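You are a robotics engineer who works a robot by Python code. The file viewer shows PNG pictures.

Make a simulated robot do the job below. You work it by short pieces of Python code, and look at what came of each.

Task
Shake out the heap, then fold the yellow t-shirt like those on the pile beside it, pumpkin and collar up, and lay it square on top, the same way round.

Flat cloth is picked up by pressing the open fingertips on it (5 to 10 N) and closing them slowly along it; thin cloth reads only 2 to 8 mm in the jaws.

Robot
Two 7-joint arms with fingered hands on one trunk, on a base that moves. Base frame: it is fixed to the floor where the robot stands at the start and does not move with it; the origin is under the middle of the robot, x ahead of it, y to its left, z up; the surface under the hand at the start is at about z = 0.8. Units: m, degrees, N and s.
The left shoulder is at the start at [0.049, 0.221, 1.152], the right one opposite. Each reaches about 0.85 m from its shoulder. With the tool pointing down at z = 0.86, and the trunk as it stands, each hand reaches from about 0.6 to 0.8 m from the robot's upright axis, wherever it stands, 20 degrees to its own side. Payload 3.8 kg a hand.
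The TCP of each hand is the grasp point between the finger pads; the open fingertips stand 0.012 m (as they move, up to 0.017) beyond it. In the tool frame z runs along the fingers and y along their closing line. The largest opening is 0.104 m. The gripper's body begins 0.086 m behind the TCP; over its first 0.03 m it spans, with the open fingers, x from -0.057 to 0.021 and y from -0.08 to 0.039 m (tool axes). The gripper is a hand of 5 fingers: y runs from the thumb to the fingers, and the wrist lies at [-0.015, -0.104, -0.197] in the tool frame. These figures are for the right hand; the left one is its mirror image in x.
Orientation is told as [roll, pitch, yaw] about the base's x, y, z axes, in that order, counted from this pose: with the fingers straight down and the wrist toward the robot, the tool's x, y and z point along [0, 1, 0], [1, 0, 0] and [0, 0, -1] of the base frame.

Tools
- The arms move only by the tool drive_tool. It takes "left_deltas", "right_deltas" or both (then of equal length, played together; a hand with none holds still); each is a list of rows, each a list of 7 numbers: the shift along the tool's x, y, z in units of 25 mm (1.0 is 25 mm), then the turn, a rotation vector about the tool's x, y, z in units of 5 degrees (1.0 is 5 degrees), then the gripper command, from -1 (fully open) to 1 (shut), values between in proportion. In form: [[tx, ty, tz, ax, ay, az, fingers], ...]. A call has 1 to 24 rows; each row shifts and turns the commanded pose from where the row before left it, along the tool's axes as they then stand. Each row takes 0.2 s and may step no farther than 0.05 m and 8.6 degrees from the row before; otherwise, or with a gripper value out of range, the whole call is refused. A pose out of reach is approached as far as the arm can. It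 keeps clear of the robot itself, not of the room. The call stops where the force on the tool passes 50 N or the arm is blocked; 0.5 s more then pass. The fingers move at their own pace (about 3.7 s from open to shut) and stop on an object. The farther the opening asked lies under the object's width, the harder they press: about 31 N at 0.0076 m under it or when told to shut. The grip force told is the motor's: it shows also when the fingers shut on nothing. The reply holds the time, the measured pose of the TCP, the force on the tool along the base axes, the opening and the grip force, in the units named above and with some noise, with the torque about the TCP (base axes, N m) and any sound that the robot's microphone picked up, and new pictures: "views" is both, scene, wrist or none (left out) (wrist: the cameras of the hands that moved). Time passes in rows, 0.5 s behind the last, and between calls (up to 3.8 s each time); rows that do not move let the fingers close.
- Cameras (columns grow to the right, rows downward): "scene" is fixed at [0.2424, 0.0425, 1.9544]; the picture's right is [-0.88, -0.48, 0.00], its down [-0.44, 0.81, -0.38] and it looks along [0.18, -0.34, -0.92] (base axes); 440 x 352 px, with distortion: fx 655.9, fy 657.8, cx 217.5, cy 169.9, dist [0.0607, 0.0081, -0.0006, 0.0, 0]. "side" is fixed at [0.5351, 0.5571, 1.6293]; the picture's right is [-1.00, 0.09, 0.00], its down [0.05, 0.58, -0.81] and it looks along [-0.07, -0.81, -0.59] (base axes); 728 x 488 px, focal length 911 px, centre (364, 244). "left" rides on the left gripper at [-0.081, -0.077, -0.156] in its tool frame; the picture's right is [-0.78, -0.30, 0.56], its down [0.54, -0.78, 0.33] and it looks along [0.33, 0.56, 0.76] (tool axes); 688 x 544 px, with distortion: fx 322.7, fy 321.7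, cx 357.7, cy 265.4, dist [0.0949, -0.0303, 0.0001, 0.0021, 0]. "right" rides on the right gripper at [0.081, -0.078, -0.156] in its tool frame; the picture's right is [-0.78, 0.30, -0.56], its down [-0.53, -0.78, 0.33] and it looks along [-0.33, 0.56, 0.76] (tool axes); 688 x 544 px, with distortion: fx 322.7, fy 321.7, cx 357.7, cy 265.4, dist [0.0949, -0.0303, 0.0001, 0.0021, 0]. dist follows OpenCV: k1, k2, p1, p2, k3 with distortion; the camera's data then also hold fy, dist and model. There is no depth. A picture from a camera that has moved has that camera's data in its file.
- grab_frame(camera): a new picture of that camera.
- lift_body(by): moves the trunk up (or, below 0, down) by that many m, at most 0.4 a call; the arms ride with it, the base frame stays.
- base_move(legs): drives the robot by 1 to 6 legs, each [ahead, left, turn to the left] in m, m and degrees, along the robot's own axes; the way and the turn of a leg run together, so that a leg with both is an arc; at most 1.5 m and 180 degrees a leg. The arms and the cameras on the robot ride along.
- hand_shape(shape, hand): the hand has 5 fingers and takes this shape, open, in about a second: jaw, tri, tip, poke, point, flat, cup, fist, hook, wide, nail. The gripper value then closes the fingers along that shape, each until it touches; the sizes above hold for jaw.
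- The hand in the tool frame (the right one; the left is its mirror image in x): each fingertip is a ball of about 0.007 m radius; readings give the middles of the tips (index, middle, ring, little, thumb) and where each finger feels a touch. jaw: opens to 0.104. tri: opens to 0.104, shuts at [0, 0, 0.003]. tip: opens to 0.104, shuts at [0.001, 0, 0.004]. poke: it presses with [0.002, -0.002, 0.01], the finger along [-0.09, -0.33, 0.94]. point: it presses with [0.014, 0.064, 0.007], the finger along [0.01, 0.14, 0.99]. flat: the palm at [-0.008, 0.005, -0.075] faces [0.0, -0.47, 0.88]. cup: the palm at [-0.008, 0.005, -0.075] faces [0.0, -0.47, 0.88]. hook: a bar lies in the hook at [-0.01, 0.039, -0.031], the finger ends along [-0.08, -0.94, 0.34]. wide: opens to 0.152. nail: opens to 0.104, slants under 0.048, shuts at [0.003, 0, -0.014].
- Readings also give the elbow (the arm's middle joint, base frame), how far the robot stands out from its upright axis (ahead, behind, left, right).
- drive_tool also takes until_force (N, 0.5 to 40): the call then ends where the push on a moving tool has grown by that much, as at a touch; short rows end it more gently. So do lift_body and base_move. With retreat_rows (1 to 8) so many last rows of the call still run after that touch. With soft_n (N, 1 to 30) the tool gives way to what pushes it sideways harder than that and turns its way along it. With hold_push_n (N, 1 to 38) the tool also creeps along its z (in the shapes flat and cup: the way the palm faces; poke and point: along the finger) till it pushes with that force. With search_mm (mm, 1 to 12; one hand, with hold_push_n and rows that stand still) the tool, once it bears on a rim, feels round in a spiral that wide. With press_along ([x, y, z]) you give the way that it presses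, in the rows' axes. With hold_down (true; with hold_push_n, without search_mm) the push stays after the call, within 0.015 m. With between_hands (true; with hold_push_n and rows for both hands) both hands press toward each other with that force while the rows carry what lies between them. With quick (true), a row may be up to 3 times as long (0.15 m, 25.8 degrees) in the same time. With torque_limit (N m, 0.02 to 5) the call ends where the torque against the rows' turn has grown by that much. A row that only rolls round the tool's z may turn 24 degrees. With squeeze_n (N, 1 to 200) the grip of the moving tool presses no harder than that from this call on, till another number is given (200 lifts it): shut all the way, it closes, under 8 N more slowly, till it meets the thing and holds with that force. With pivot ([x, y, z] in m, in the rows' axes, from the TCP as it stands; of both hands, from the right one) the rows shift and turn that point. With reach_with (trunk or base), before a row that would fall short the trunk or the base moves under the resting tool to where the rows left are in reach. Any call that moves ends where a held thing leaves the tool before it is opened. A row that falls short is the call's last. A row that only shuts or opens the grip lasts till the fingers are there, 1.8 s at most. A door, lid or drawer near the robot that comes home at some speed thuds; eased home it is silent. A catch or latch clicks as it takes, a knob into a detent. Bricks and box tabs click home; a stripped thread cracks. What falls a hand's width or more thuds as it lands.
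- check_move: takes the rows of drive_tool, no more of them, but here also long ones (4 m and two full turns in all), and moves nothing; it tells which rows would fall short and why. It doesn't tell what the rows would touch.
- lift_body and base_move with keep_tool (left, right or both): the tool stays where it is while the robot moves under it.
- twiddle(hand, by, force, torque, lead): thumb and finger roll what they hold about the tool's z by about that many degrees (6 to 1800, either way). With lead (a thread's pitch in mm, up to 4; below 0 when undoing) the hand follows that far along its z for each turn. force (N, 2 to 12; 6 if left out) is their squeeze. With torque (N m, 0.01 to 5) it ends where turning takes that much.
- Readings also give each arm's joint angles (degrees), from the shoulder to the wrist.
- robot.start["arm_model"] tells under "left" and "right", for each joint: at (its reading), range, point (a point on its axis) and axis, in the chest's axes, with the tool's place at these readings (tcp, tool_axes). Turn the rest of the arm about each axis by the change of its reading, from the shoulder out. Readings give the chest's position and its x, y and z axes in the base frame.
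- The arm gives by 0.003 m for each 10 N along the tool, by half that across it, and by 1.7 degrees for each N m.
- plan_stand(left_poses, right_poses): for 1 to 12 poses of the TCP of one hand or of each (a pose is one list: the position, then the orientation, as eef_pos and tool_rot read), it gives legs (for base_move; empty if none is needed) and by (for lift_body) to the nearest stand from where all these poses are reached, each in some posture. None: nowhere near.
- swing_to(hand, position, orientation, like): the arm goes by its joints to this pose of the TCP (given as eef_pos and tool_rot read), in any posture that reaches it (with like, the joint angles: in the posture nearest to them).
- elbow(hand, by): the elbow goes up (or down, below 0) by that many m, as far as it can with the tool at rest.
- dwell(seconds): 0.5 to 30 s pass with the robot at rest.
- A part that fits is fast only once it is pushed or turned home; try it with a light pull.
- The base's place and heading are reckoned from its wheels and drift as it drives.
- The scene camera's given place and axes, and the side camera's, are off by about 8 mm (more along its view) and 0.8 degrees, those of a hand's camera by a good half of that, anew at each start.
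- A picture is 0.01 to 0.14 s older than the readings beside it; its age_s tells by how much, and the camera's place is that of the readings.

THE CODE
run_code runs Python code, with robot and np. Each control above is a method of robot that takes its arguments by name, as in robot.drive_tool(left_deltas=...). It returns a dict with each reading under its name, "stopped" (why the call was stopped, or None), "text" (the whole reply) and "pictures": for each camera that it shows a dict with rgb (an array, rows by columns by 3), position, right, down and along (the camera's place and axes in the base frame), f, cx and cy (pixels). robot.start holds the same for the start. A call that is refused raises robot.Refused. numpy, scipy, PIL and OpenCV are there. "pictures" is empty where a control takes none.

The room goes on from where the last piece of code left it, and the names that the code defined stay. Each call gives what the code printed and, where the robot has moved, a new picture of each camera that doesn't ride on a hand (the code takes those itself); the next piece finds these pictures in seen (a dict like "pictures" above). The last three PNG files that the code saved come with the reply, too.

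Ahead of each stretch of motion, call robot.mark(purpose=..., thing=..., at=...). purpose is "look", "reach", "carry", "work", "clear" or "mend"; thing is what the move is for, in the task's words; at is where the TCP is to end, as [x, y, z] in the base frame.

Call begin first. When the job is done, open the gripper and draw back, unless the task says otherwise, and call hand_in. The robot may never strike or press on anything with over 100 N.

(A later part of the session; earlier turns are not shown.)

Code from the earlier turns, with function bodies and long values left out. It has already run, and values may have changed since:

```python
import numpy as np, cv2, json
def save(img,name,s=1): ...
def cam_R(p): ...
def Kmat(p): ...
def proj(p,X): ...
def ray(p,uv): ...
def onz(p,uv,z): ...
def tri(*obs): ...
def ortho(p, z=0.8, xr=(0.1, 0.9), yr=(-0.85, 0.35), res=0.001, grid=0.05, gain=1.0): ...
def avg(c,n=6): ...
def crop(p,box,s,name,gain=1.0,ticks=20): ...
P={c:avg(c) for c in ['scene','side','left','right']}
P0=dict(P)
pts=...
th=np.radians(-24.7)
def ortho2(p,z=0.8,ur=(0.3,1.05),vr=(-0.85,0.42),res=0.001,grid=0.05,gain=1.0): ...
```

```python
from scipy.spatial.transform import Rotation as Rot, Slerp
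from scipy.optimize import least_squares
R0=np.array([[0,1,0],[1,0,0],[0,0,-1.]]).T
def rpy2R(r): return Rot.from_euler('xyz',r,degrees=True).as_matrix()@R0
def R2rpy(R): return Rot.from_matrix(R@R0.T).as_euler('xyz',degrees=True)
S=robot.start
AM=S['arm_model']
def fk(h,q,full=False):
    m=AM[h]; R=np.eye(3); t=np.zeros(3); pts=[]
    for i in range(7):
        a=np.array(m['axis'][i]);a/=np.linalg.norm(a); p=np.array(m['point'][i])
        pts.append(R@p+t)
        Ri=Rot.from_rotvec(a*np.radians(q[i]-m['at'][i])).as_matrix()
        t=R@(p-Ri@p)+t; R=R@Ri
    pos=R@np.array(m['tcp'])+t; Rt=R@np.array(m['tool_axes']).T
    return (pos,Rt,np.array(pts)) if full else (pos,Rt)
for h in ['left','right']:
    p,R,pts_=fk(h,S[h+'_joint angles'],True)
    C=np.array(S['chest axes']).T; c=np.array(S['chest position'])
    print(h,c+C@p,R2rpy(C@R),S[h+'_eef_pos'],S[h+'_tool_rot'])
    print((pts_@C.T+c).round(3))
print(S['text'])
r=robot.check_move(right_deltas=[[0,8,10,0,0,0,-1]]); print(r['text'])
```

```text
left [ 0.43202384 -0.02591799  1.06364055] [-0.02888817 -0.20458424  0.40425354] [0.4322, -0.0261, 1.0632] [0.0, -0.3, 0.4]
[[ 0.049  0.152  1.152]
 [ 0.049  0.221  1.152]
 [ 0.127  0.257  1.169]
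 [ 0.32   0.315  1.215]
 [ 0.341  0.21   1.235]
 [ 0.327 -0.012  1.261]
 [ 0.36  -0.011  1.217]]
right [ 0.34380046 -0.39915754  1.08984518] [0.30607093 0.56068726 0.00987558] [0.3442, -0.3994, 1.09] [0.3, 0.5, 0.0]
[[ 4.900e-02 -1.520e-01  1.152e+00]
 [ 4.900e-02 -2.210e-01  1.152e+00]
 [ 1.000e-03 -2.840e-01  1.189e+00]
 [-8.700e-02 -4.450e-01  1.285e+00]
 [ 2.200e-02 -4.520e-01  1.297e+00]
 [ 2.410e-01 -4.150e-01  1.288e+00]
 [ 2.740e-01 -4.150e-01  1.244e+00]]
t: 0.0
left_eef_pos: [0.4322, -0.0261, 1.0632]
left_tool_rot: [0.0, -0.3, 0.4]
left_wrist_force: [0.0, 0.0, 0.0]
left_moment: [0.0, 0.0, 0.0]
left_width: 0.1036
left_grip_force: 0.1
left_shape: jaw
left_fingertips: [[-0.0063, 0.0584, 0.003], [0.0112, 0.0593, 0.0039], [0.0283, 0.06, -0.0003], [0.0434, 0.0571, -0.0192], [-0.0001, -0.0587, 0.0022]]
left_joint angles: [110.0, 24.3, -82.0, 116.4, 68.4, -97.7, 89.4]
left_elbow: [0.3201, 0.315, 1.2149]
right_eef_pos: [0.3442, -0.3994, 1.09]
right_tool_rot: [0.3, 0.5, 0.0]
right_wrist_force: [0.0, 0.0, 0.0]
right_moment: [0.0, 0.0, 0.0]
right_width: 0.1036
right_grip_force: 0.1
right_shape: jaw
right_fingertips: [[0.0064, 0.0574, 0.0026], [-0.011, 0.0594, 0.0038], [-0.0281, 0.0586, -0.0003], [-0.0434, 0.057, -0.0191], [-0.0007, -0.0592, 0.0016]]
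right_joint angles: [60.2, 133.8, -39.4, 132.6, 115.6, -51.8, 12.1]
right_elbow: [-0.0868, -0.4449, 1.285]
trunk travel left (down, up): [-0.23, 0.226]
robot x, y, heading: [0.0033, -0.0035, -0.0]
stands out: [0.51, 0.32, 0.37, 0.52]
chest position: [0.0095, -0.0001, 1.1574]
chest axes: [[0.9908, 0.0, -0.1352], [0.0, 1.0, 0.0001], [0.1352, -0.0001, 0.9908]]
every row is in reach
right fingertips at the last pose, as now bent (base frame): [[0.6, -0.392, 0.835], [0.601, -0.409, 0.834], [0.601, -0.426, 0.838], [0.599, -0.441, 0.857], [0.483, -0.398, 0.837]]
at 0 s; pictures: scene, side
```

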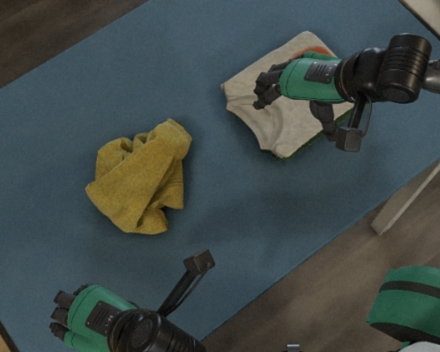

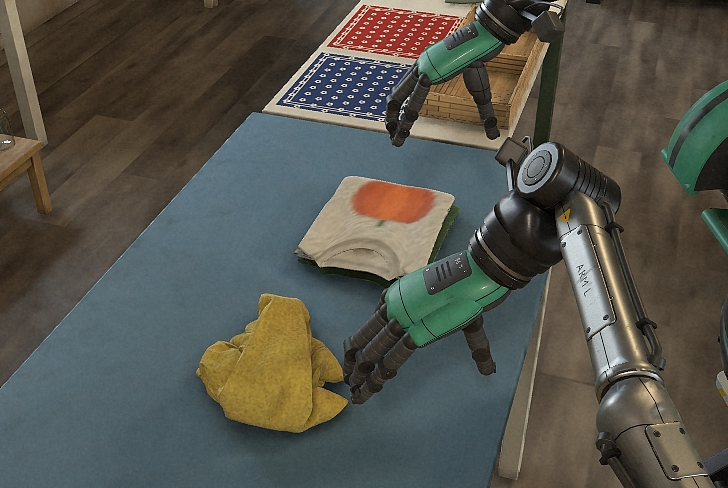

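```python
def _rot(a,t):
    K=np.array([[0,-a[2],a[1]],[a[2],0,-a[0]],[-a[1],a[0],0]]); return np.eye(3)+np.sin(t)*K+(1-np.cos(t))*K@K
_M={h:dict(a=[np.array(x)/np.linalg.norm(x) for x in AM[h]['axis']],p=[np.array(x) for x in AM[h]['point']],at=np.array(AM[h]['at']),lo=np.array(AM[h]['range'])[:,0],hi=np.array(AM[h]['range'])[:,1],tcp=np.array(AM[h]['tcp']),ax=np.array(AM[h]['tool_axes']).T) for h in AM}
def fkj(h,q):
    m=_M[h];R=np.eye(3);t=np.zeros(3);ps=[];as_=[]
    for i in range(7):
        ps.append(R@m['p'][i]+t);as_.append(R@m['a'][i])
        Ri=_rot(m['a'][i],np.radians(q[i]-m['at'][i])); t=R@(m['p'][i]-Ri@m['p'][i])+t;R=R@Ri
    pos=R@m['tcp']+t;ps=np.array(ps);as_=np.array(as_)
    J=np.vstack([np.cross(as_,pos-ps).T,as_.T])
    return pos,R@m['ax'],J,ps
def ik(h,pos,R,q0,C,c,it=60):
    m=_M[h];pt=C.T@(np.array(pos)-c);Rt=C.T@R;q=np.array(q0,float)
    for k in range(it):
        p,Rr,J,ps=fkj(h,q)
        e=np.r_[pt-p,0.25*cv2.Rodrigues(Rt@Rr.T)[0].ravel()]
        if np.linalg.norm(e)<5e-4: break
        J=J.copy();J[3:]*=0.25
        n=np.linalg.norm(e); ee=e*min(1,0.08/n)
        w=np.ones(7)
        for _ in range(3):
            Jw=J*w; dq=np.degrees(w*(Jw.T@np.linalg.solve(Jw@Jw.T+1e-4*np.eye(6),ee)))
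            bad=((q+dq<m['lo']+2)&(dq<0))|((q+dq>m['hi']-2)&(dq>0))
            if not (bad&(w>0)).any(): break
            w[bad]=0
        q=np.clip(q+dq,m['lo']+2,m['hi']-2)
    return q,float(np.linalg.norm(e)),ps@C.T+c
C0=np.array(S['chest axes']).T;c0=np.array(S['chest position'])
import time;t0=time.time()
for yaw in [-30,0,30,60,90,120]:
    print('right yaw',yaw,' cols y=',np.arange(0.3,-0.55,-0.1).round(1))
    for x in np.arange(0.9,0.35,-0.1):
        s=''
        for y in np.arange(0.3,-0.55,-0.1):
            best=None
            for q0 in [S['right_joint angles'],[60,60,20,90,40,-40,0]]:
                q,e,ps=ik('right',[x,y,0.81],rpy2R([0,0,yaw]),q0,C0,c0,40)
                if e<0.002: best=ps;break
            s+='  %4.2f'%best[3][2] if best is not None else '    . '
        print('%.1f'%x,s)
print(time.time()-t0)
```

```text
right yaw -30  cols y= [ 0.3  0.2  0.1 -0.  -0.1 -0.2 -0.3 -0.4 -0.5]
0.9     .     .     .     .     .     .     .     .     . 
0.8     .     .     .     .     .     .     .     .     . 
0.7     .     .     .     .   1.00  0.97  1.11  1.02  1.06
0.6     .     .   1.01  0.94  0.92  0.91  1.21  0.99  0.99
0.5     .     .   0.93  0.89  0.88  1.21  1.13  1.00  1.10
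0.4     .     .   1.11  1.06  1.00  1.20  1.03  1.18  1.20
right yaw 0  cols y= [ 0.3  0.2  0.1 -0.  -0.1 -0.2 -0.3 -0.4 -0.5]
0.9     .     .     .     .     .     .     .     .     . 
0.8     .     .     .     .     .     .     .     .     . 
0.7     .     .     .   1.01  0.98  0.96  0.98  1.00    . 
0.6     .     .   0.97  0.93  0.91  1.01  0.94  0.99  1.02
0.5     .   0.97  0.93  0.90  0.89  0.91  1.01  1.09  1.12
0.4     .   1.03  0.94  0.90  1.21  0.97  1.15  1.19  1.20
right yaw 30  cols y= [ 0.3  0.2  0.1 -0.  -0.1 -0.2 -0.3 -0.4 -0.5]
0.9     .     .     .     .     .     .     .     .     . 
0.8     .     .     .     .     .     .     .     .     . 
0.7     .     .     .   1.04  1.03  1.08  1.02    .     . 
0.6     .   1.03  0.97  0.92  0.94  0.95  0.99  1.02  1.05
0.5     .   0.96  0.93  0.91  0.95  0.98  1.05  1.10  1.11
0.4   1.03  0.94  0.91  0.94  0.93  1.07  1.16  1.18  1.16
right yaw 60  cols y= [ 0.3  0.2  0.1 -0.  -0.1 -0.2 -0.3 -0.4 -0.5]
0.9     .     .     .     .     .     .     .     .     . 
0.8     .     .     .     .     .     .     .     .     . 
0.7     .     .     .     .     .     .     .     .     . 
0.6     .   1.08  1.00  0.99  0.98  0.99  1.02  1.05    . 
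0.5     .   0.97  0.94  1.00  0.97  1.01  1.06  1.09  1.09
0.4   0.98  0.94  1.06  0.93  0.99  1.08  1.14  1.15  1.14
right yaw 90  cols y= [ 0.3  0.2  0.1 -0.  -0.1 -0.2 -0.3 -0.4 -0.5]
0.9     .     .     .     .     .     .     .     .     . 
0.8     .     .     .     .     .     .     .     .     . 
0.7     .     .     .     .     .     .     .     .     . 
0.6     .     .   1.08  1.03  1.02  1.03  1.06    .     . 
0.5     .   1.03  0.97  0.97  0.99  1.02  1.05  1.07  1.08
0.4   1.02  1.03  0.95  0.96  1.01  1.07  1.11  1.12  1.12
right yaw 120  cols y= [ 0.3  0.2  0.1 -0.  -0.1 -0.2 -0.3 -0.4 -0.5]
0.9     .     .     .     .     .     .     .     .     . 
0.8     .     .     .     .     .     .     .     .     . 
0.7     .     .     .     .     .     .     .     .     . 
0.6     .     .     .     .     .     .     .     .     . 
0.5     .     .   1.02  1.01  1.01  1.03  1.05  1.07    . 
0.4     .   0.99  0.98  0.99  1.02  1.06  1.09  1.10  1.10
3.718214273452759
at 0 s; pictures: none, as the robot has not moved
```

```python
TH=-24.7
RT=Rot.from_euler('z',TH,degrees=True).as_matrix()   # table -> base
def T2B(p): return RT@np.asarray(p,float)
def B2T(p): return RT.T@np.asarray(p,float)
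def TR(roll=0,pitch=0,yaw=0): return RT@rpy2R([roll,pitch,yaw])
def pose6(p,R): return [float(x) for x in np.r_[T2B(p),R2rpy(R)]]
for u in [0.75,0.8,0.85,0.9,0.97]:
    r=robot.plan_stand(left_poses=[pose6([u,0.2,0.81],TR(0,0,0)),pose6([0.45,0.2,0.81],TR(0,0,-30))],right_poses=[pose6([u,-0.1,0.81],TR(0,0,0)),pose6([0.45,-0.1,0.81],TR(0,0,30))])
    print(u,r['text'])
```

```text
0.75 legs: [[0.075, -0.15, 0.0], [0.0, 0.0, -15.0]]
by: 0.0
0.8 legs: [[0.075, -0.225, 0.0], [0.0, 0.0, -15.0]]
by: 0.0
0.85 legs: None
by: None
0.9 legs: None
by: None
0.97 legs: None
by: None
at 0 s; pictures: scene, side
```

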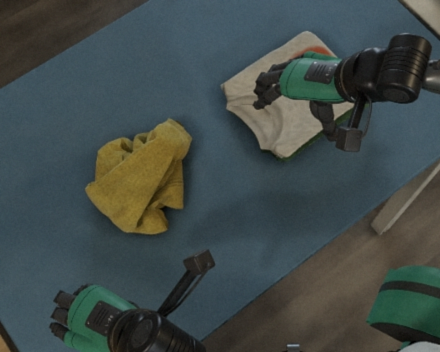

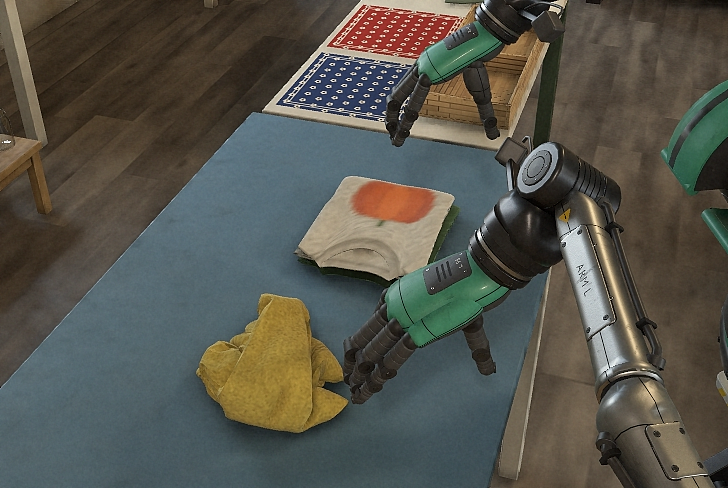

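```python
ST=dict(S)
def upd(r):
    global ST
    ST=dict(ST); ST.update({k:v for k,v in r.items() if k not in('pictures',)})
    return r
def cur(h):
    return B2T(ST[h+'_eef_pos']), RT.T@rpy2R(ST[h+'_tool_rot'])
def show(hs=('left','right')):
    print('t',ST['t'],'stopped',ST.get('stopped'))
    for h in hs:
        p,R=cur(h)
        print(h,'T',p.round(4),'rpy',R2rpy(R).round(1),'F',B2T(ST[h+'_wrist_force']).round(1),'w',ST[h+'_width'],'gf',ST[h+'_grip_force'],'q',ST[h+'_joint angles'],'elb',B2T(ST[h+'_elbow']).round(2))
def stand():
    x,y,a=ST['robot x, y, heading']; p=B2T([x,y,0]); return np.array([p[0],p[1],a-TH])
def goto_stand(u,v,a,**kw):
    x,y,hd=ST['robot x, y, heading']; tgt=T2B([u,v,0])[:2]; d=tgt-np.array([x,y])
    da=a+TH-hd
    # arc: the way is along the robot's own, turning axes
    m=np.radians(hd+da/2); c,s=np.cos(m),np.sin(m); k=1 if abs(da)<1e-3 else np.radians(da/2)/np.sin(np.radians(da/2))
    leg=[float(k*(c*d[0]+s*d[1])),float(k*(-s*d[0]+c*d[1])),float(da)]
    r=upd(robot.base_move(legs=[leg],**kw)); print('leg',np.round(leg,3),'stand',stand().round(3),r['stopped']); return r
robot.mark(purpose='reach',thing='yellow t-shirt heap',at=[float(x) for x in T2B([0.38,-0.36,1.09])])
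r=goto_stand(0.04,0.04,0)
print(r['text'])
```

```text
leg [  0.044   0.033 -24.7  ] stand [0.034 0.04  0.   ] None
t: 1.7
left_eef_pos: [0.4311, -0.179, 1.0635]
left_tool_rot: [0.1, -0.3, -24.2]
left_wrist_force: [-0.1, 0.0, -0.1]
left_moment: [0.0, -0.01, 0.0]
left_width: 0.1036
left_grip_force: 0.0
left_shape: jaw
left_fingertips: [[-0.0063, 0.0584, 0.003], [0.0112, 0.0593, 0.0039], [0.0283, 0.06, -0.0003], [0.0434, 0.0571, -0.0192], [-0.0001, -0.0587, 0.0022]]
left_joint angles: [110.1, 24.3, -82.0, 116.4, 68.4, -97.7, 89.4]
left_elbow: [0.4711, 0.1768, 1.216]
right_eef_pos: [0.1963, -0.4823, 1.09]
right_tool_rot: [0.3, 0.5, -24.5]
right_wrist_force: [0.0, -0.1, -0.1]
right_moment: [0.0, 0.0, 0.0]
right_width: 0.1036
right_grip_force: 0.1
right_shape: jaw
right_fingertips: [[0.0064, 0.0574, 0.0026], [-0.011, 0.0594, 0.0038], [-0.0281, 0.0586, -0.0003], [-0.0434, 0.057, -0.0191], [-0.0007, -0.0592, 0.0016]]
right_joint angles: [60.2, 133.8, -39.4, 132.6, 115.6, -51.7, 12.1]
right_elbow: [-0.2142, -0.345, 1.285]
trunk travel left (down, up): [-0.23, 0.226]
robot x, y, heading: [0.0474, 0.022, -24.7]
stands out: [0.51, 0.37, 0.37, 0.52]
chest position: [0.0572, 0.0199, 1.1573]
chest axes: [[0.9015, -0.4111, -0.1349], [0.4149, 0.9098, 0.0002], [0.1227, -0.0562, 0.9909]]
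at 2 s; pictures: scene, side
```

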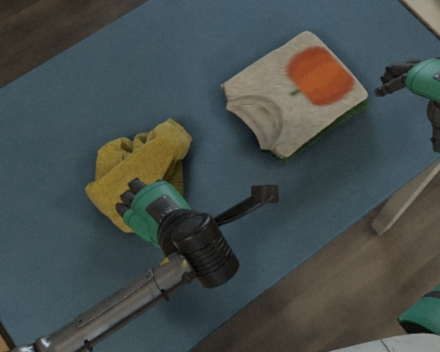

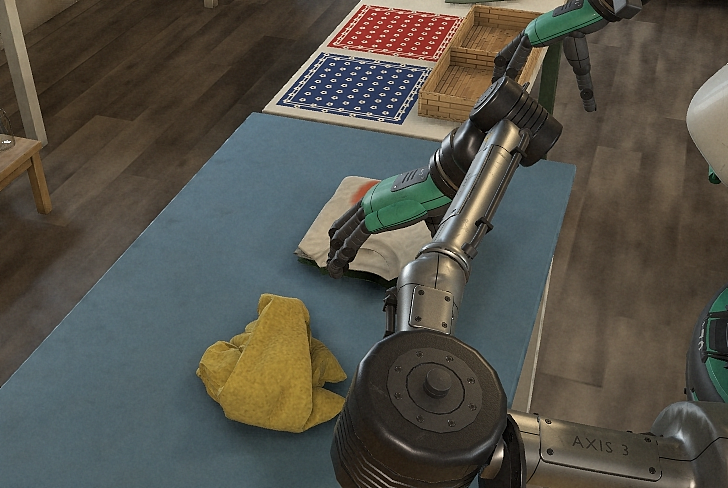

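```python
P={c:avg(c) for c in ['scene','side','left','right']}
P1=dict(P)
print('base front',B2T(onz(P['side'],(687,380),0.2)),B2T(onz(P['side'],(687,380),0.1)))
save(ortho2(P['scene'],z=0.835,ur=(0.45,0.8),vr=(-0.55,-0.15),res=0.0005,gain=1.5),'a.png')
save(P['left']['rgb'],'b.png',1.5);save(P['right']['rgb'],'c.png',1.5)
```

```text
base front [ 0.06414902 -0.88935186  0.2       ] [ 0.05091177 -1.00262985  0.1       ]
at 2 s; pictures: a.png, b.png, c.png
```

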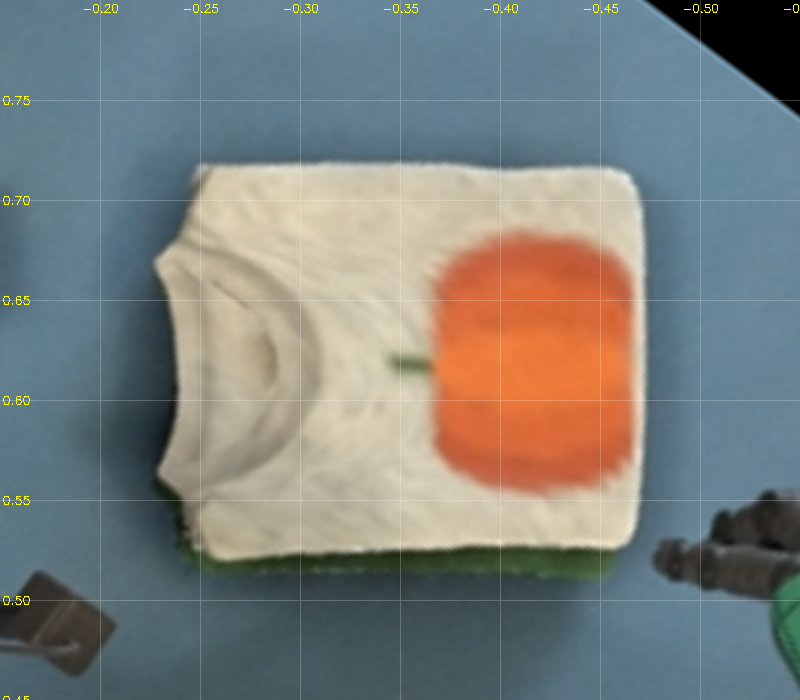

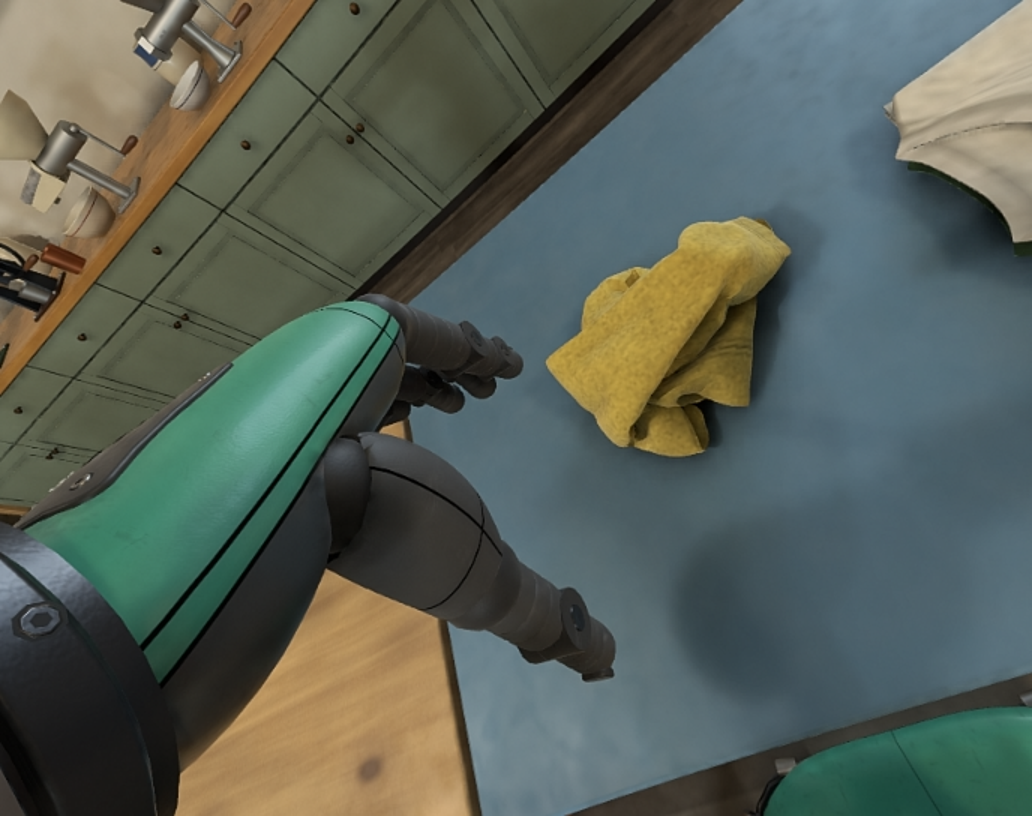

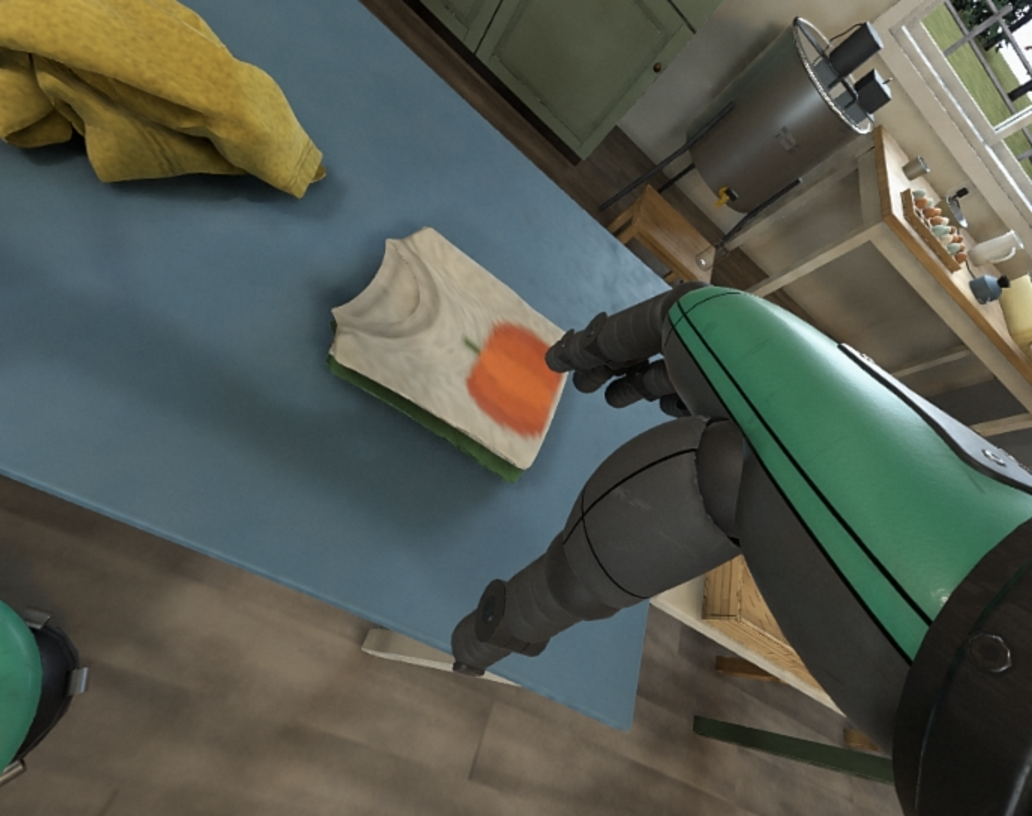

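```python
a=crop(P['left'],(350,125,550,325),4,None);b=crop(P['right'],(20,0,240,200),4,None)
save(np.hstack([a,b]),'a.png')
X,e=tri((P1['left'],(526.3,167.7)),(P1['right'],(201.7,131)),(P0['right'],(298.5,255.3)));print('hem near',B2T(X).round(3),np.round(e,4))
X,e=tri((P1['right'],(214,102)),(P0['right'],(320.3,233)),(P1['left'],(496,144.5)));print('hem far',B2T(X).round(3),np.round(e,4))
X,e=tri((P1['right'],(68,120)),(P0['right'],(198,232.5)),(P1['left'],(499,270.3)),(P0['side'],(342.5,380.5)));print('tip1',B2T(X).round(3),np.round(e,4))
X,e=tri((P1['right'],(257.3,159)),(P0['right'],(338.8,293.3)),(P1['left'],(597,105)));print('collar far',B2T(X).round(3),np.round(e,4))
X,e=tri((P1['right'],(52,453)),(P1['left'],(685,466)));print('bracket',B2T(X).round(3),np.round(e,4))
X,e=tri((P1['right'],(25,412)),(P1['left'],(523,510)));print('bracket',B2T(X).round(3),np.round(e,4))
X,e=tri((P1['right'],(52,453)),(P1['left'],(523,510)));print('bracket',B2T(X).round(3),np.round(e,4))
X,e=tri((P1['right'],(25,412)),(P1['left'],(685,466)));print('bracket',B2T(X).round(3),np.round(e,4))
```

```text
hem near [ 0.652 -0.151  0.821] [0.0069 0.0034 0.0064]
hem far [ 0.699 -0.141  0.836] [0.0039 0.0053 0.007 ]
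tip1 [ 0.555 -0.053  0.81 ] [0.0024 0.0068 0.0083 0.0034]
collar far [ 0.653 -0.233  0.846] [0.0041 0.0051 0.0076]
bracket [ 0.134 -0.179 -0.753] [0.0331 0.0331]
bracket [ 0.433 -0.381  2.269] [0.0815 0.0815]
bracket [ 0.446 -0.319  2.156] [0.0486 0.0486]
bracket [ 0.255 -0.127  0.131] [0.0111 0.0111]
at 2 s; pictures: a.png
```

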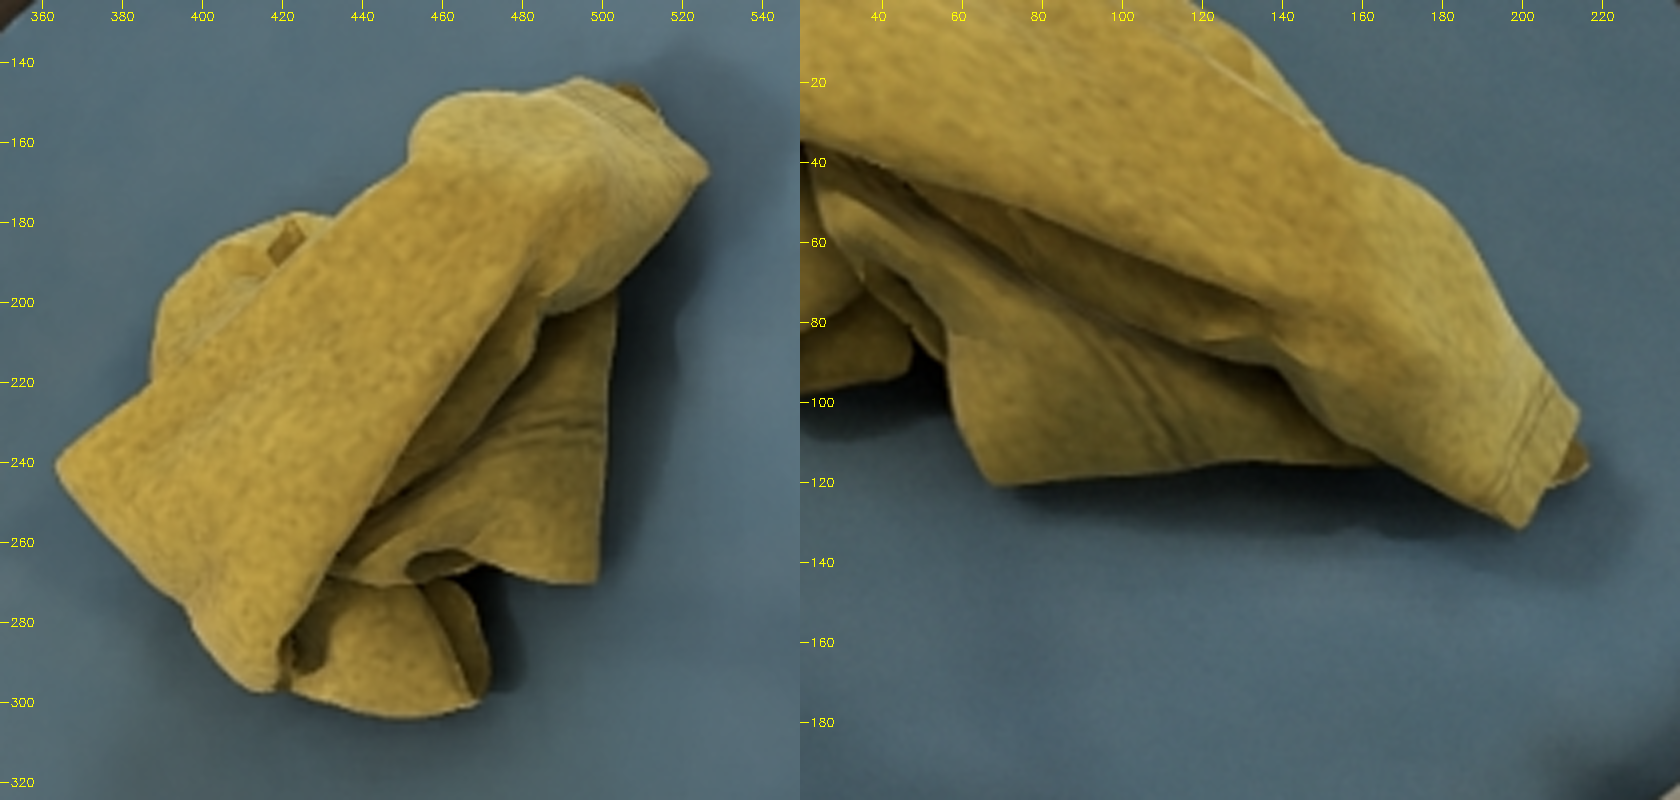

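```python
from scipy.ndimage import gaussian_filter1d
G={'left':-1.0,'right':-1.0}
def gw(w): return float(np.clip(1-2*w/0.104,-1,1))
def Rr(roll=0,pitch=0,yaw=0): return rpy2R([roll,pitch,yaw])
def plan(keys,step=0.04,dang=7.5,n=None,smooth=0.6,start=None,ease=True):
    """keys: hand -> list of (pos, R or None, grip or None), table frame; same count for both hands"""
    hs=list(keys); K=len(keys[hs[0]]); W={}
    for h in hs:
        p,R=cur(h) if not(start and h in start) else start[h][:2]; g=G[h]; L=[(np.array(p,float),R,g)]
        for k in keys[h]:
            p=L[-1][0] if k[0] is None else np.array(k[0],float)
            R=L[-1][1] if k[1] is None else k[1]; g=L[-1][2] if len(k)<3 or k[2] is None else k[2]
            L.append((p,R,g))
        W[h]=L
    d=[max(1e-3,max(max(np.linalg.norm(W[h][i+1][0]-W[h][i][0])/step,np.degrees(Rot.from_matrix(W[h][i].__getitem__(1).T@W[h][i+1][1]).magnitude())/dang) for h in hs)) for i in range(K)]
    s=np.r_[0,np.cumsum(d)]
    N=n or int(np.ceil(s[-1]+(1 if ease and s[-1]>2 else 0)))
    w=np.ones(N)
    if ease and N>3: w[0]=w[-1]=0.5
    tt=np.cumsum(w)/w.sum()*s[-1]; tt=np.clip(np.r_[0,tt],0,s[-1])
    out={}
    for h in hs:
        pos=np.stack([np.interp(tt,s,[k[0][j] for k in W[h]]) for j in range(3)],1)
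        if smooth and N>3 and K>1:
            ext=np.vstack([2*pos[0]-pos[3:0:-1],pos,2*pos[-1]-pos[-2:-5:-1]])
            pos2=gaussian_filter1d(ext,smooth,axis=0,truncate=3.0)[3:-3]; pos2[0]=pos[0];pos2[-1]=pos[-1];pos=pos2
        Rs=Slerp(s,Rot.from_matrix([k[1] for k in W[h]]))(tt).as_matrix()
        gs=np.interp(tt,s,[k[2] for k in W[h]])
        out[h]=(pos,Rs,gs)
    return out
def torows(pl):
    o={}
    for h,(pos,Rs,gs) in pl.items():
        o[h]=[[float(x) for x in np.r_[Rs[i].T@(pos[i+1]-pos[i])/0.025,np.degrees(Rot.from_matrix(Rs[i].T@Rs[i+1]).as_rotvec())/5,np.clip(gs[i+1],-1,1)]] for i in range(len(pos)-1)]
    return o
def check(keys,**kw):
    rows=torows(plan(keys,**kw)); n=len(next(iter(rows.values())))
    if n>24: rows=torows(plan(keys,n=24,**{k:v for k,v in kw.items() if k!='n'}))
    r=robot.check_move(**{h+'_deltas':v for h,v in rows.items()}); print(n,'rows;',r['text']); return r
def runrows(rows,**kw):
    n=len(next(iter(rows.values())))
    for i in range(0,n,24):
        r=upd(robot.drive_tool(**{h+'_deltas':v[i:i+24] for h,v in rows.items()},**kw))
        for h in rows: G[h]=rows[h][min(i+23,n-1)][6]
        if r['stopped']: print('STOPPED',r['stopped']); break
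    extra=[l for l in r['text'].split('\n') if l.split(':')[0] not in S and not l.startswith('robot x')]
    if extra: print('  |',' | '.join(extra))
    return r
def go(keys,step=0.04,dang=7.5,n=None,smooth=0.6,ease=True,**kw):
    return runrows(torows(plan(keys,step=step,dang=dang,n=n,smooth=smooth,ease=ease)),**kw)
def mark(purpose,thing,p): robot.mark(purpose=purpose,thing=thing,at=[round(float(x),4) for x in T2B(p)])
def triT(*obs):
    X,e=tri(*obs); return B2T(X).round(4),np.round(e,4)
def onzT(p,uv,z): return B2T(onz(p,uv,z)).round(4)
def projT(p,X): return proj(p,np.asarray(X,float)@RT.T)
print(triT((P1['left'],(526.3,167.7)),(P1['right'],(200,131))),triT((P1['left'],(494,144)),(P1['right'],(214,102))))
print(triT((P1['right'],(68,120)),(P1['left'],(499,270.3))),triT((P1['right'],(257.3,159)),(P1['left'],(597,105))))
show()
k={'right':[([0.60,-0.16,0.99],Rr(0,0,0),-1),([0.675,-0.12,0.91],Rr(0,0,0),-1)],'left':[([0.45,0.14,1.02],Rr(-25,0,0),-1),([0.45,0.24,0.97],Rr(-50,0,0),-1)]}
check(k)
check({'right':k['right']+[([0.675,-0.12,0.812],None),([0.66,-0.1,1.1],None),([0.6,0.0,1.42],Rr(70,0,0))]})
```

```text
(array([ 0.655 , -0.1527,  0.8195]), array([0.0051, 0.0051])) (array([ 0.708 , -0.1417,  0.8303]), array([0.0058, 0.0058]))
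(array([ 0.5505, -0.0589,  0.8236]), array([0.0043, 0.0043])) (array([ 0.6564, -0.2354,  0.8441]), array([0.0054, 0.0054]))
t 1.7 stopped None
left T [0.4665 0.0175 1.0635] rpy [ 0.1 -0.3  0.5] F [-0.1 -0.  -0.1] w 0.1036 gf 0.0 q [110.1, 24.3, -82.0, 116.4, 68.4, -97.7, 89.4] elb [0.35 0.36 1.22]
right T [ 0.3799 -0.3561  1.09  ] rpy [0.3 0.5 0.2] F [ 0.  -0.1 -0.1] w 0.1036 gf 0.1 q [60.2, 133.8, -39.4, 132.6, 115.6, -51.7, 12.1] elb [-0.05 -0.4   1.28]
13 rows; every row is in reach
left fingertips at the last pose, as now bent (base frame): [[0.559, 0.0, 0.973], [0.564, 0.009, 0.959], [0.571, 0.021, 0.948], [0.578, 0.045, 0.949], [0.455, 0.053, 0.969]]
right fingertips at the last pose, as now bent (base frame): [[0.619, -0.409, 0.907], [0.612, -0.425, 0.906], [0.605, -0.441, 0.91], [0.597, -0.454, 0.929], [0.51, -0.366, 0.908]]
31 rows; every row is in reach
right fingertips at the last pose, as now bent (base frame): [[0.6, -0.27, 1.425], [0.599, -0.275, 1.408], [0.595, -0.284, 1.394], [0.583, -0.304, 1.386], [0.492, -0.224, 1.419]]
at 2 s; pictures: scene, side
```

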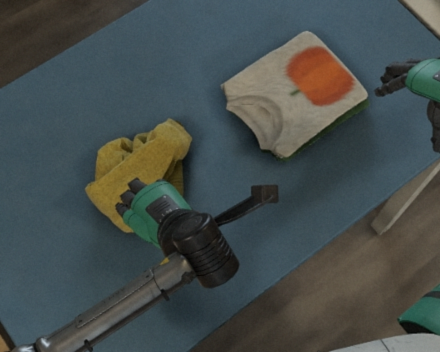

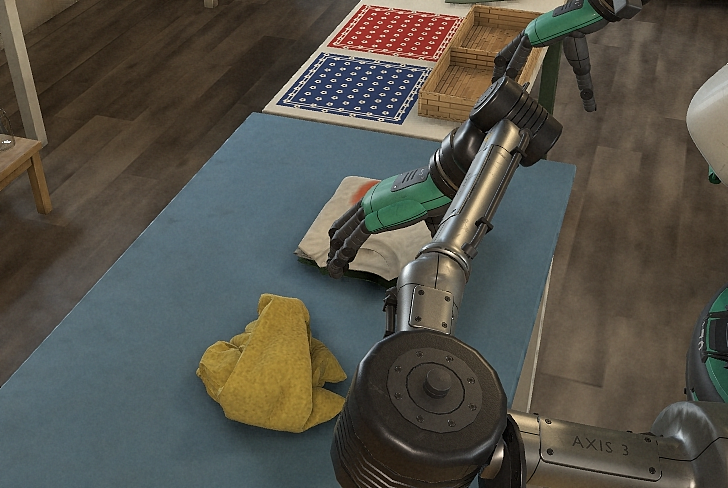

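```python
mark('reach','yellow t-shirt heap',[0.678,-0.122,0.90])
k={'right':[([0.60,-0.16,0.99],Rr(0,0,0),-1),([0.678,-0.122,0.90],Rr(0,0,0),-1)],'left':[([0.45,0.14,1.02],Rr(-25,0,0),-1),([0.47,0.24,0.97],Rr(-50,0,0),-1)]}
r=go(k);show()
def snap(n=3):
    global P
    P={c:avg(c,n) for c in ['scene','side','left','right']}; P['ST']=dict(ST); HIST.append(P); return P
HIST=[]
snap()
save(P['right']['rgb'],'a.png',1.5);save(P['left']['rgb'],'b.png',1.5)
```

```text
| left joints allow a turn about the tool's z of: [0.0, 0.0] | right joints allow a turn about the tool's z of: [10.0, -30.0]
t 5.2 stopped None
left T [0.47   0.2406 0.9693] rpy [-49.8   0.1   0.1] F [-1.2  0.1  1.2] w 0.1036 gf 0.1 q [79.7, 95.5, -85.3, 129.2, 108.4, -22.2, 33.5] elb [0.08 0.56 1.15]
right T [ 0.6786 -0.1204  0.9   ] rpy [ 0.1 -0.1  0.2] F [ 0.  -0.3  0.3] w 0.1038 gf 0.1 q [-61.4, 146.6, 50.7, 86.1, 74.1, -42.1, 65.0] elb [ 0.33 -0.32  1.23]
at 5 s; pictures: scene, side, a.png, b.png
```

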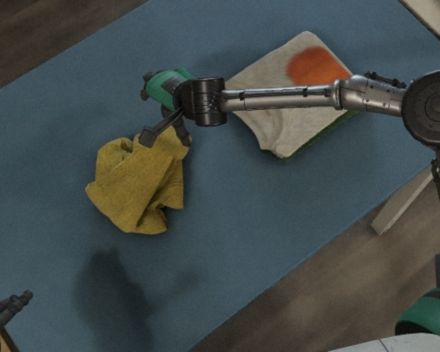

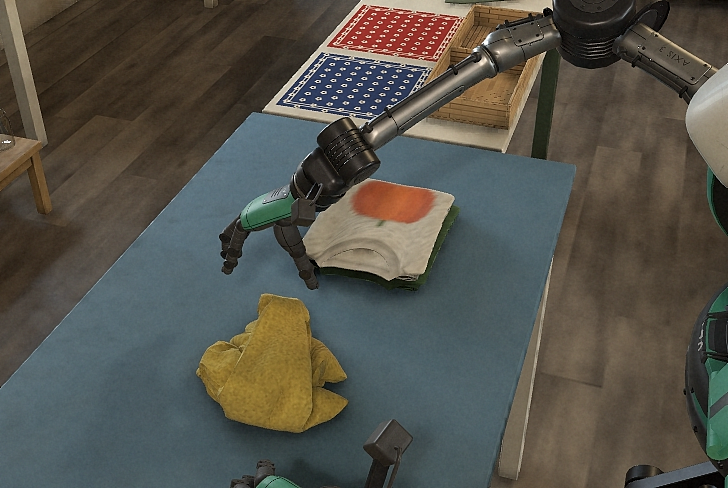

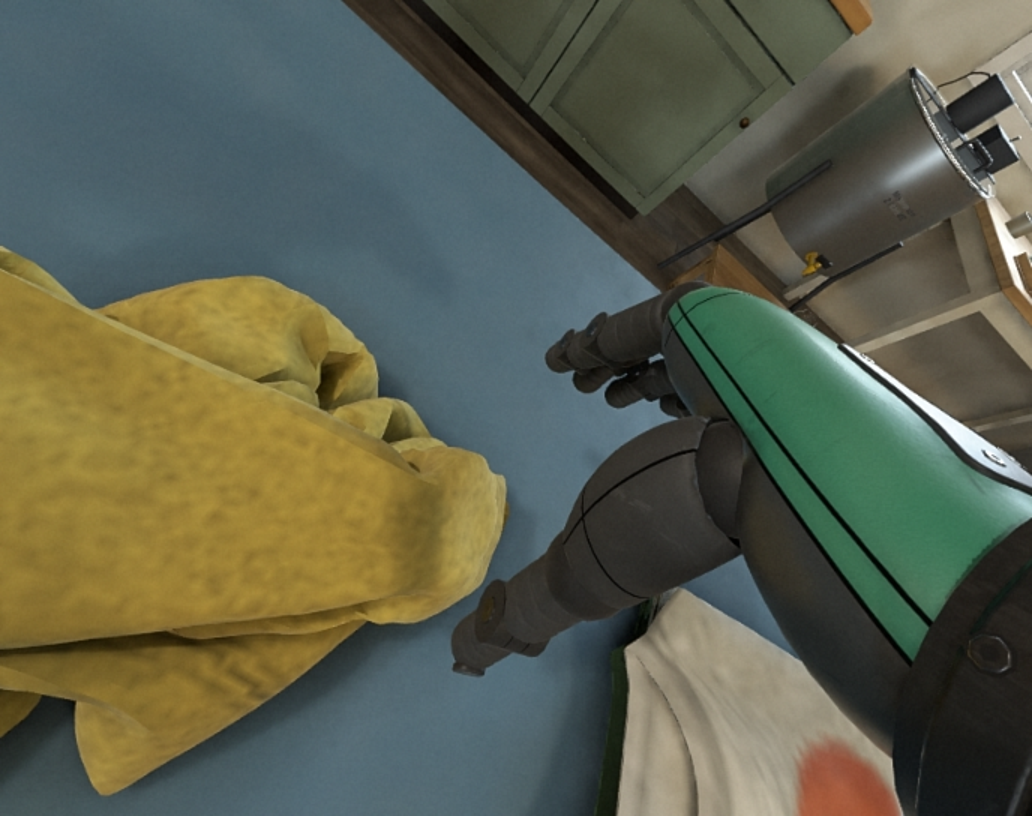

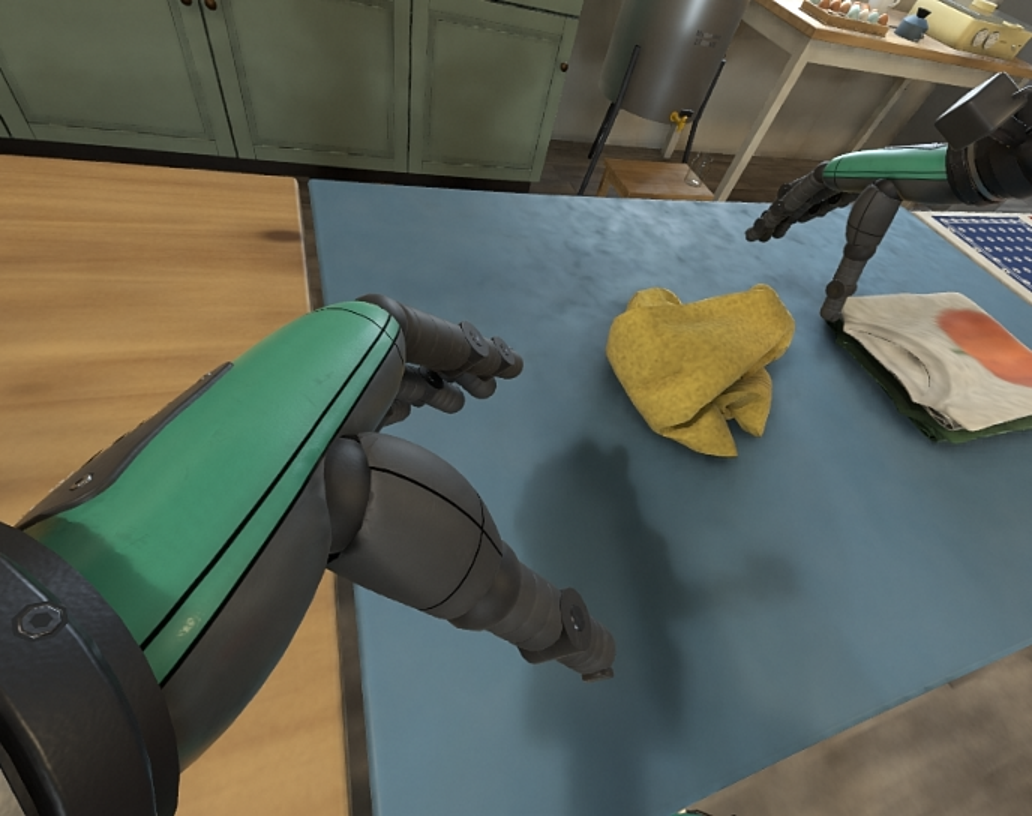

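```python
def tipsT(h,st=None):
    st=st or ST; p=B2T(st[h+'_eef_pos']);R=RT.T@rpy2R(st[h+'_tool_rot']); return p+np.array(st[h+'_fingertips'])@R.T
def cropm(p,box,s,marks=(),gain=1.0,ticks=20):
    im=crop(p,box,s,None,gain,ticks)
    for X in marks:
        uv=projT(p,X); c=((uv-np.array(box[:2])+0.5)*s)
        if np.all(np.abs(c)<5000): cv2.drawMarker(im,(int(c[0]),int(c[1])),(255,0,0),cv2.MARKER_CROSS,10,1)
    return im
def hcat(*ims):
    H=max(i.shape[0] for i in ims); return np.hstack([np.pad(i,((0,H-i.shape[0]),(0,0),(0,0))) for i in ims])
T=tipsT('right'); TL=tipsT('left')
save(hcat(cropm(P['side'],(200,200,340,340),5,T),cropm(P['scene'],(120,50,220,160),6,T,1.5)),'a.png')
goal=[T[i]+[0,0,-0.087] for i in [0,1,2,4]]
save(hcat(cropm(P['right'],(230,200,440,470),3,list(T)+goal),cropm(P['left'],(470,120,600,240),5,T)),'b.png')
print(triT((P['right'],(335,317)),(P1['right'],(214,102))),triT((P['right'],(335,317)),(P1['left'],(494,144))))
print(triT((P['right'],(70,530)),(P1['right'],(68,120))),triT((P['right'],(70,530)),(P['left'],(507,290))))
```

```text
(array([ 0.7143, -0.1388,  0.8183]), array([0.0023, 0.0023])) (array([ 0.716 , -0.1411,  0.8254]), array([0.004, 0.004]))
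(array([ 0.5533, -0.0539,  0.8119]), array([0.0016, 0.0016])) (array([ 0.5576, -0.0534,  0.8168]), array([0.0027, 0.0027]))
at 5 s; pictures: a.png, b.png
```

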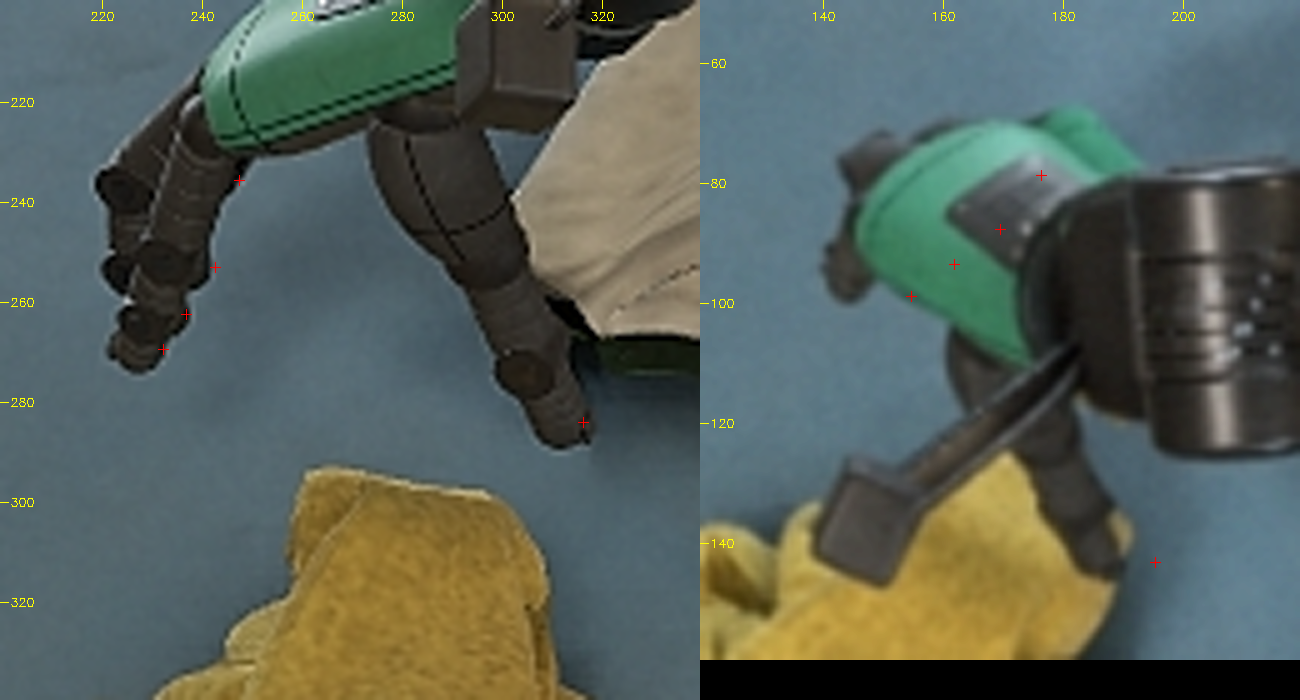

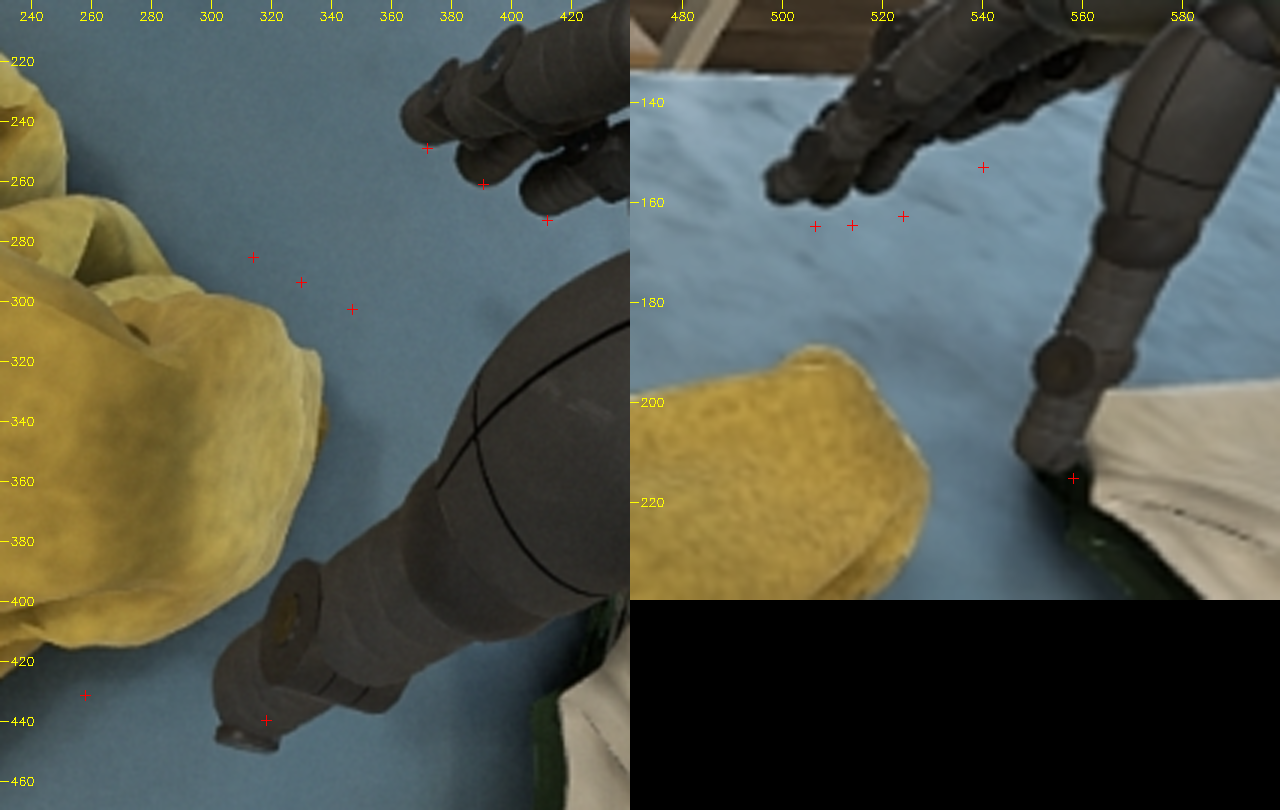

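```python
mark('reach','yellow t-shirt heap',[0.68,-0.126,0.812])
r=go({'right':[([0.68,-0.126,0.832],Rr(0,0,0),-1)]})
r=go({'right':[([0.68,-0.126,0.80],Rr(0,0,0),-1)]},step=0.004,ease=False,until_force=3);show(['right'])
def pinch(hs,push=4,n=14,g1=1.0,**kw):
    rows={h:[[0,0,0,0,0,0,float(g)] for g in np.r_[np.linspace(G[h],g1,n+1)[1:],[g1]]] for h in hs}
    return runrows(rows,hold_push_n=push,**kw) if push else runrows(rows,**kw)
r=pinch(['right'],3,n=12);show(['right']);print(r['text'])
snap();save(P['right']['rgb'],'a.png',1.5)
```

```text
| right hand out of reach, approached as far as the arm can: row 2 (row 2: joint 1, 2 at its end (1 is at the shoulder); short by 0.032 m and 0.0 degrees) | right joints allow a turn about the tool's z of: [0.0, -20.0]
  | right hand out of reach, approached as far as the arm can: row 3 (row 3: joint 1, 2 at its end (1 is at the shoulder); short by 0.005 m and 0.0 degrees) | right joints allow a turn about the tool's z of: [0.0, -20.0]
t 7.5 stopped None
right T [ 0.6765 -0.1266  0.8576] rpy [ 0.1 -0.1  0.2] F [ 0.2 -0.1  0. ] w 0.1038 gf 0.2 q [-66.6, 146.4, 50.8, 85.1, 68.0, -39.7, 68.6] elb [ 0.34 -0.32  1.2 ]
  | left_mean force: [-0.91, 0.58, 1.15] | right_mean force: [-0.03, -0.22, 0.12] | right hand out of reach, approached as far as the arm can: row 8 (row 8: joint 1, 2 at its end (1 is at the shoulder); short by 0.0 m and 0.0 degrees) | right joints allow a turn about the tool's z of: [0.0, -20.0]
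t 17.4 stopped None
right T [ 0.6755 -0.1271  0.8545] rpy [ 0.1 -0.1  0.2] F [ 0.2 -0.1  0.2] w 0.0056 gf 0.3 q [-66.8, 146.3, 50.6, 85.2, 67.4, -39.5, 69.1] elb [ 0.34 -0.32  1.2 ]
t: 17.4
left_eef_pos: [0.5272, 0.022, 0.9695]
left_tool_rot: [-49.8, 0.1, -24.6]
left_wrist_force: [-1.0, 0.5, 1.1]
left_mean force: [-0.91, 0.58, 1.15]
left_moment: [0.11, -0.06, 0.12]
left_width: 0.1036
left_grip_force: 0.1
left_shape: jaw
left_fingertips: [[-0.0063, 0.0584, 0.003], [0.0112, 0.0593, 0.0039], [0.0283, 0.06, -0.0003], [0.0434, 0.0571, -0.0192], [-0.0001, -0.0587, 0.0022]]
left_joint angles: [79.8, 95.6, -85.2, 129.3, 108.3, -22.3, 33.6]
left_elbow: [0.3082, 0.4709, 1.1528]
right_eef_pos: [0.5606, -0.3977, 0.8545]
right_tool_rot: [0.1, -0.1, -24.5]
right_wrist_force: [0.1, -0.2, 0.2]
right_mean force: [-0.03, -0.22, 0.12]
right_moment: [0.03, 0.03, 0.01]
right_width: 0.0056
right_grip_force: 0.3
right_shape: jaw
right_fingertips: [[0.0066, 0.01, 0.004], [-0.0107, 0.0125, 0.0044], [-0.0268, 0.0056, 0.0004], [-0.0433, 0.0087, -0.0118], [0.0001, -0.0101, 0.0037]]
right_joint angles: [-66.8, 146.3, 50.6, 85.2, 67.4, -39.5, 69.1]
right_elbow: [0.172, -0.4322, 1.201]
right hand out of reach, approached as far as the arm can: row 8 (row 8: joint 1, 2 at its end (1 is at the shoulder); short by 0.0 m and 0.0 degrees)
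right joints allow a turn about the tool's z of: [0.0, -20.0]
trunk travel left (down, up): [-0.23, 0.226]
robot x, y, heading: [0.0474, 0.022, -24.6]
stands out: [0.69, 0.37, 0.58, 0.44]
chest position: [0.0582, 0.0197, 1.1564]
chest axes: [[0.9018, -0.41, -0.1364], [0.4138, 0.9103, -0.0001], [0.1242, -0.0564, 0.9907]]
at 17 s; pictures: scene, side, a.png
```

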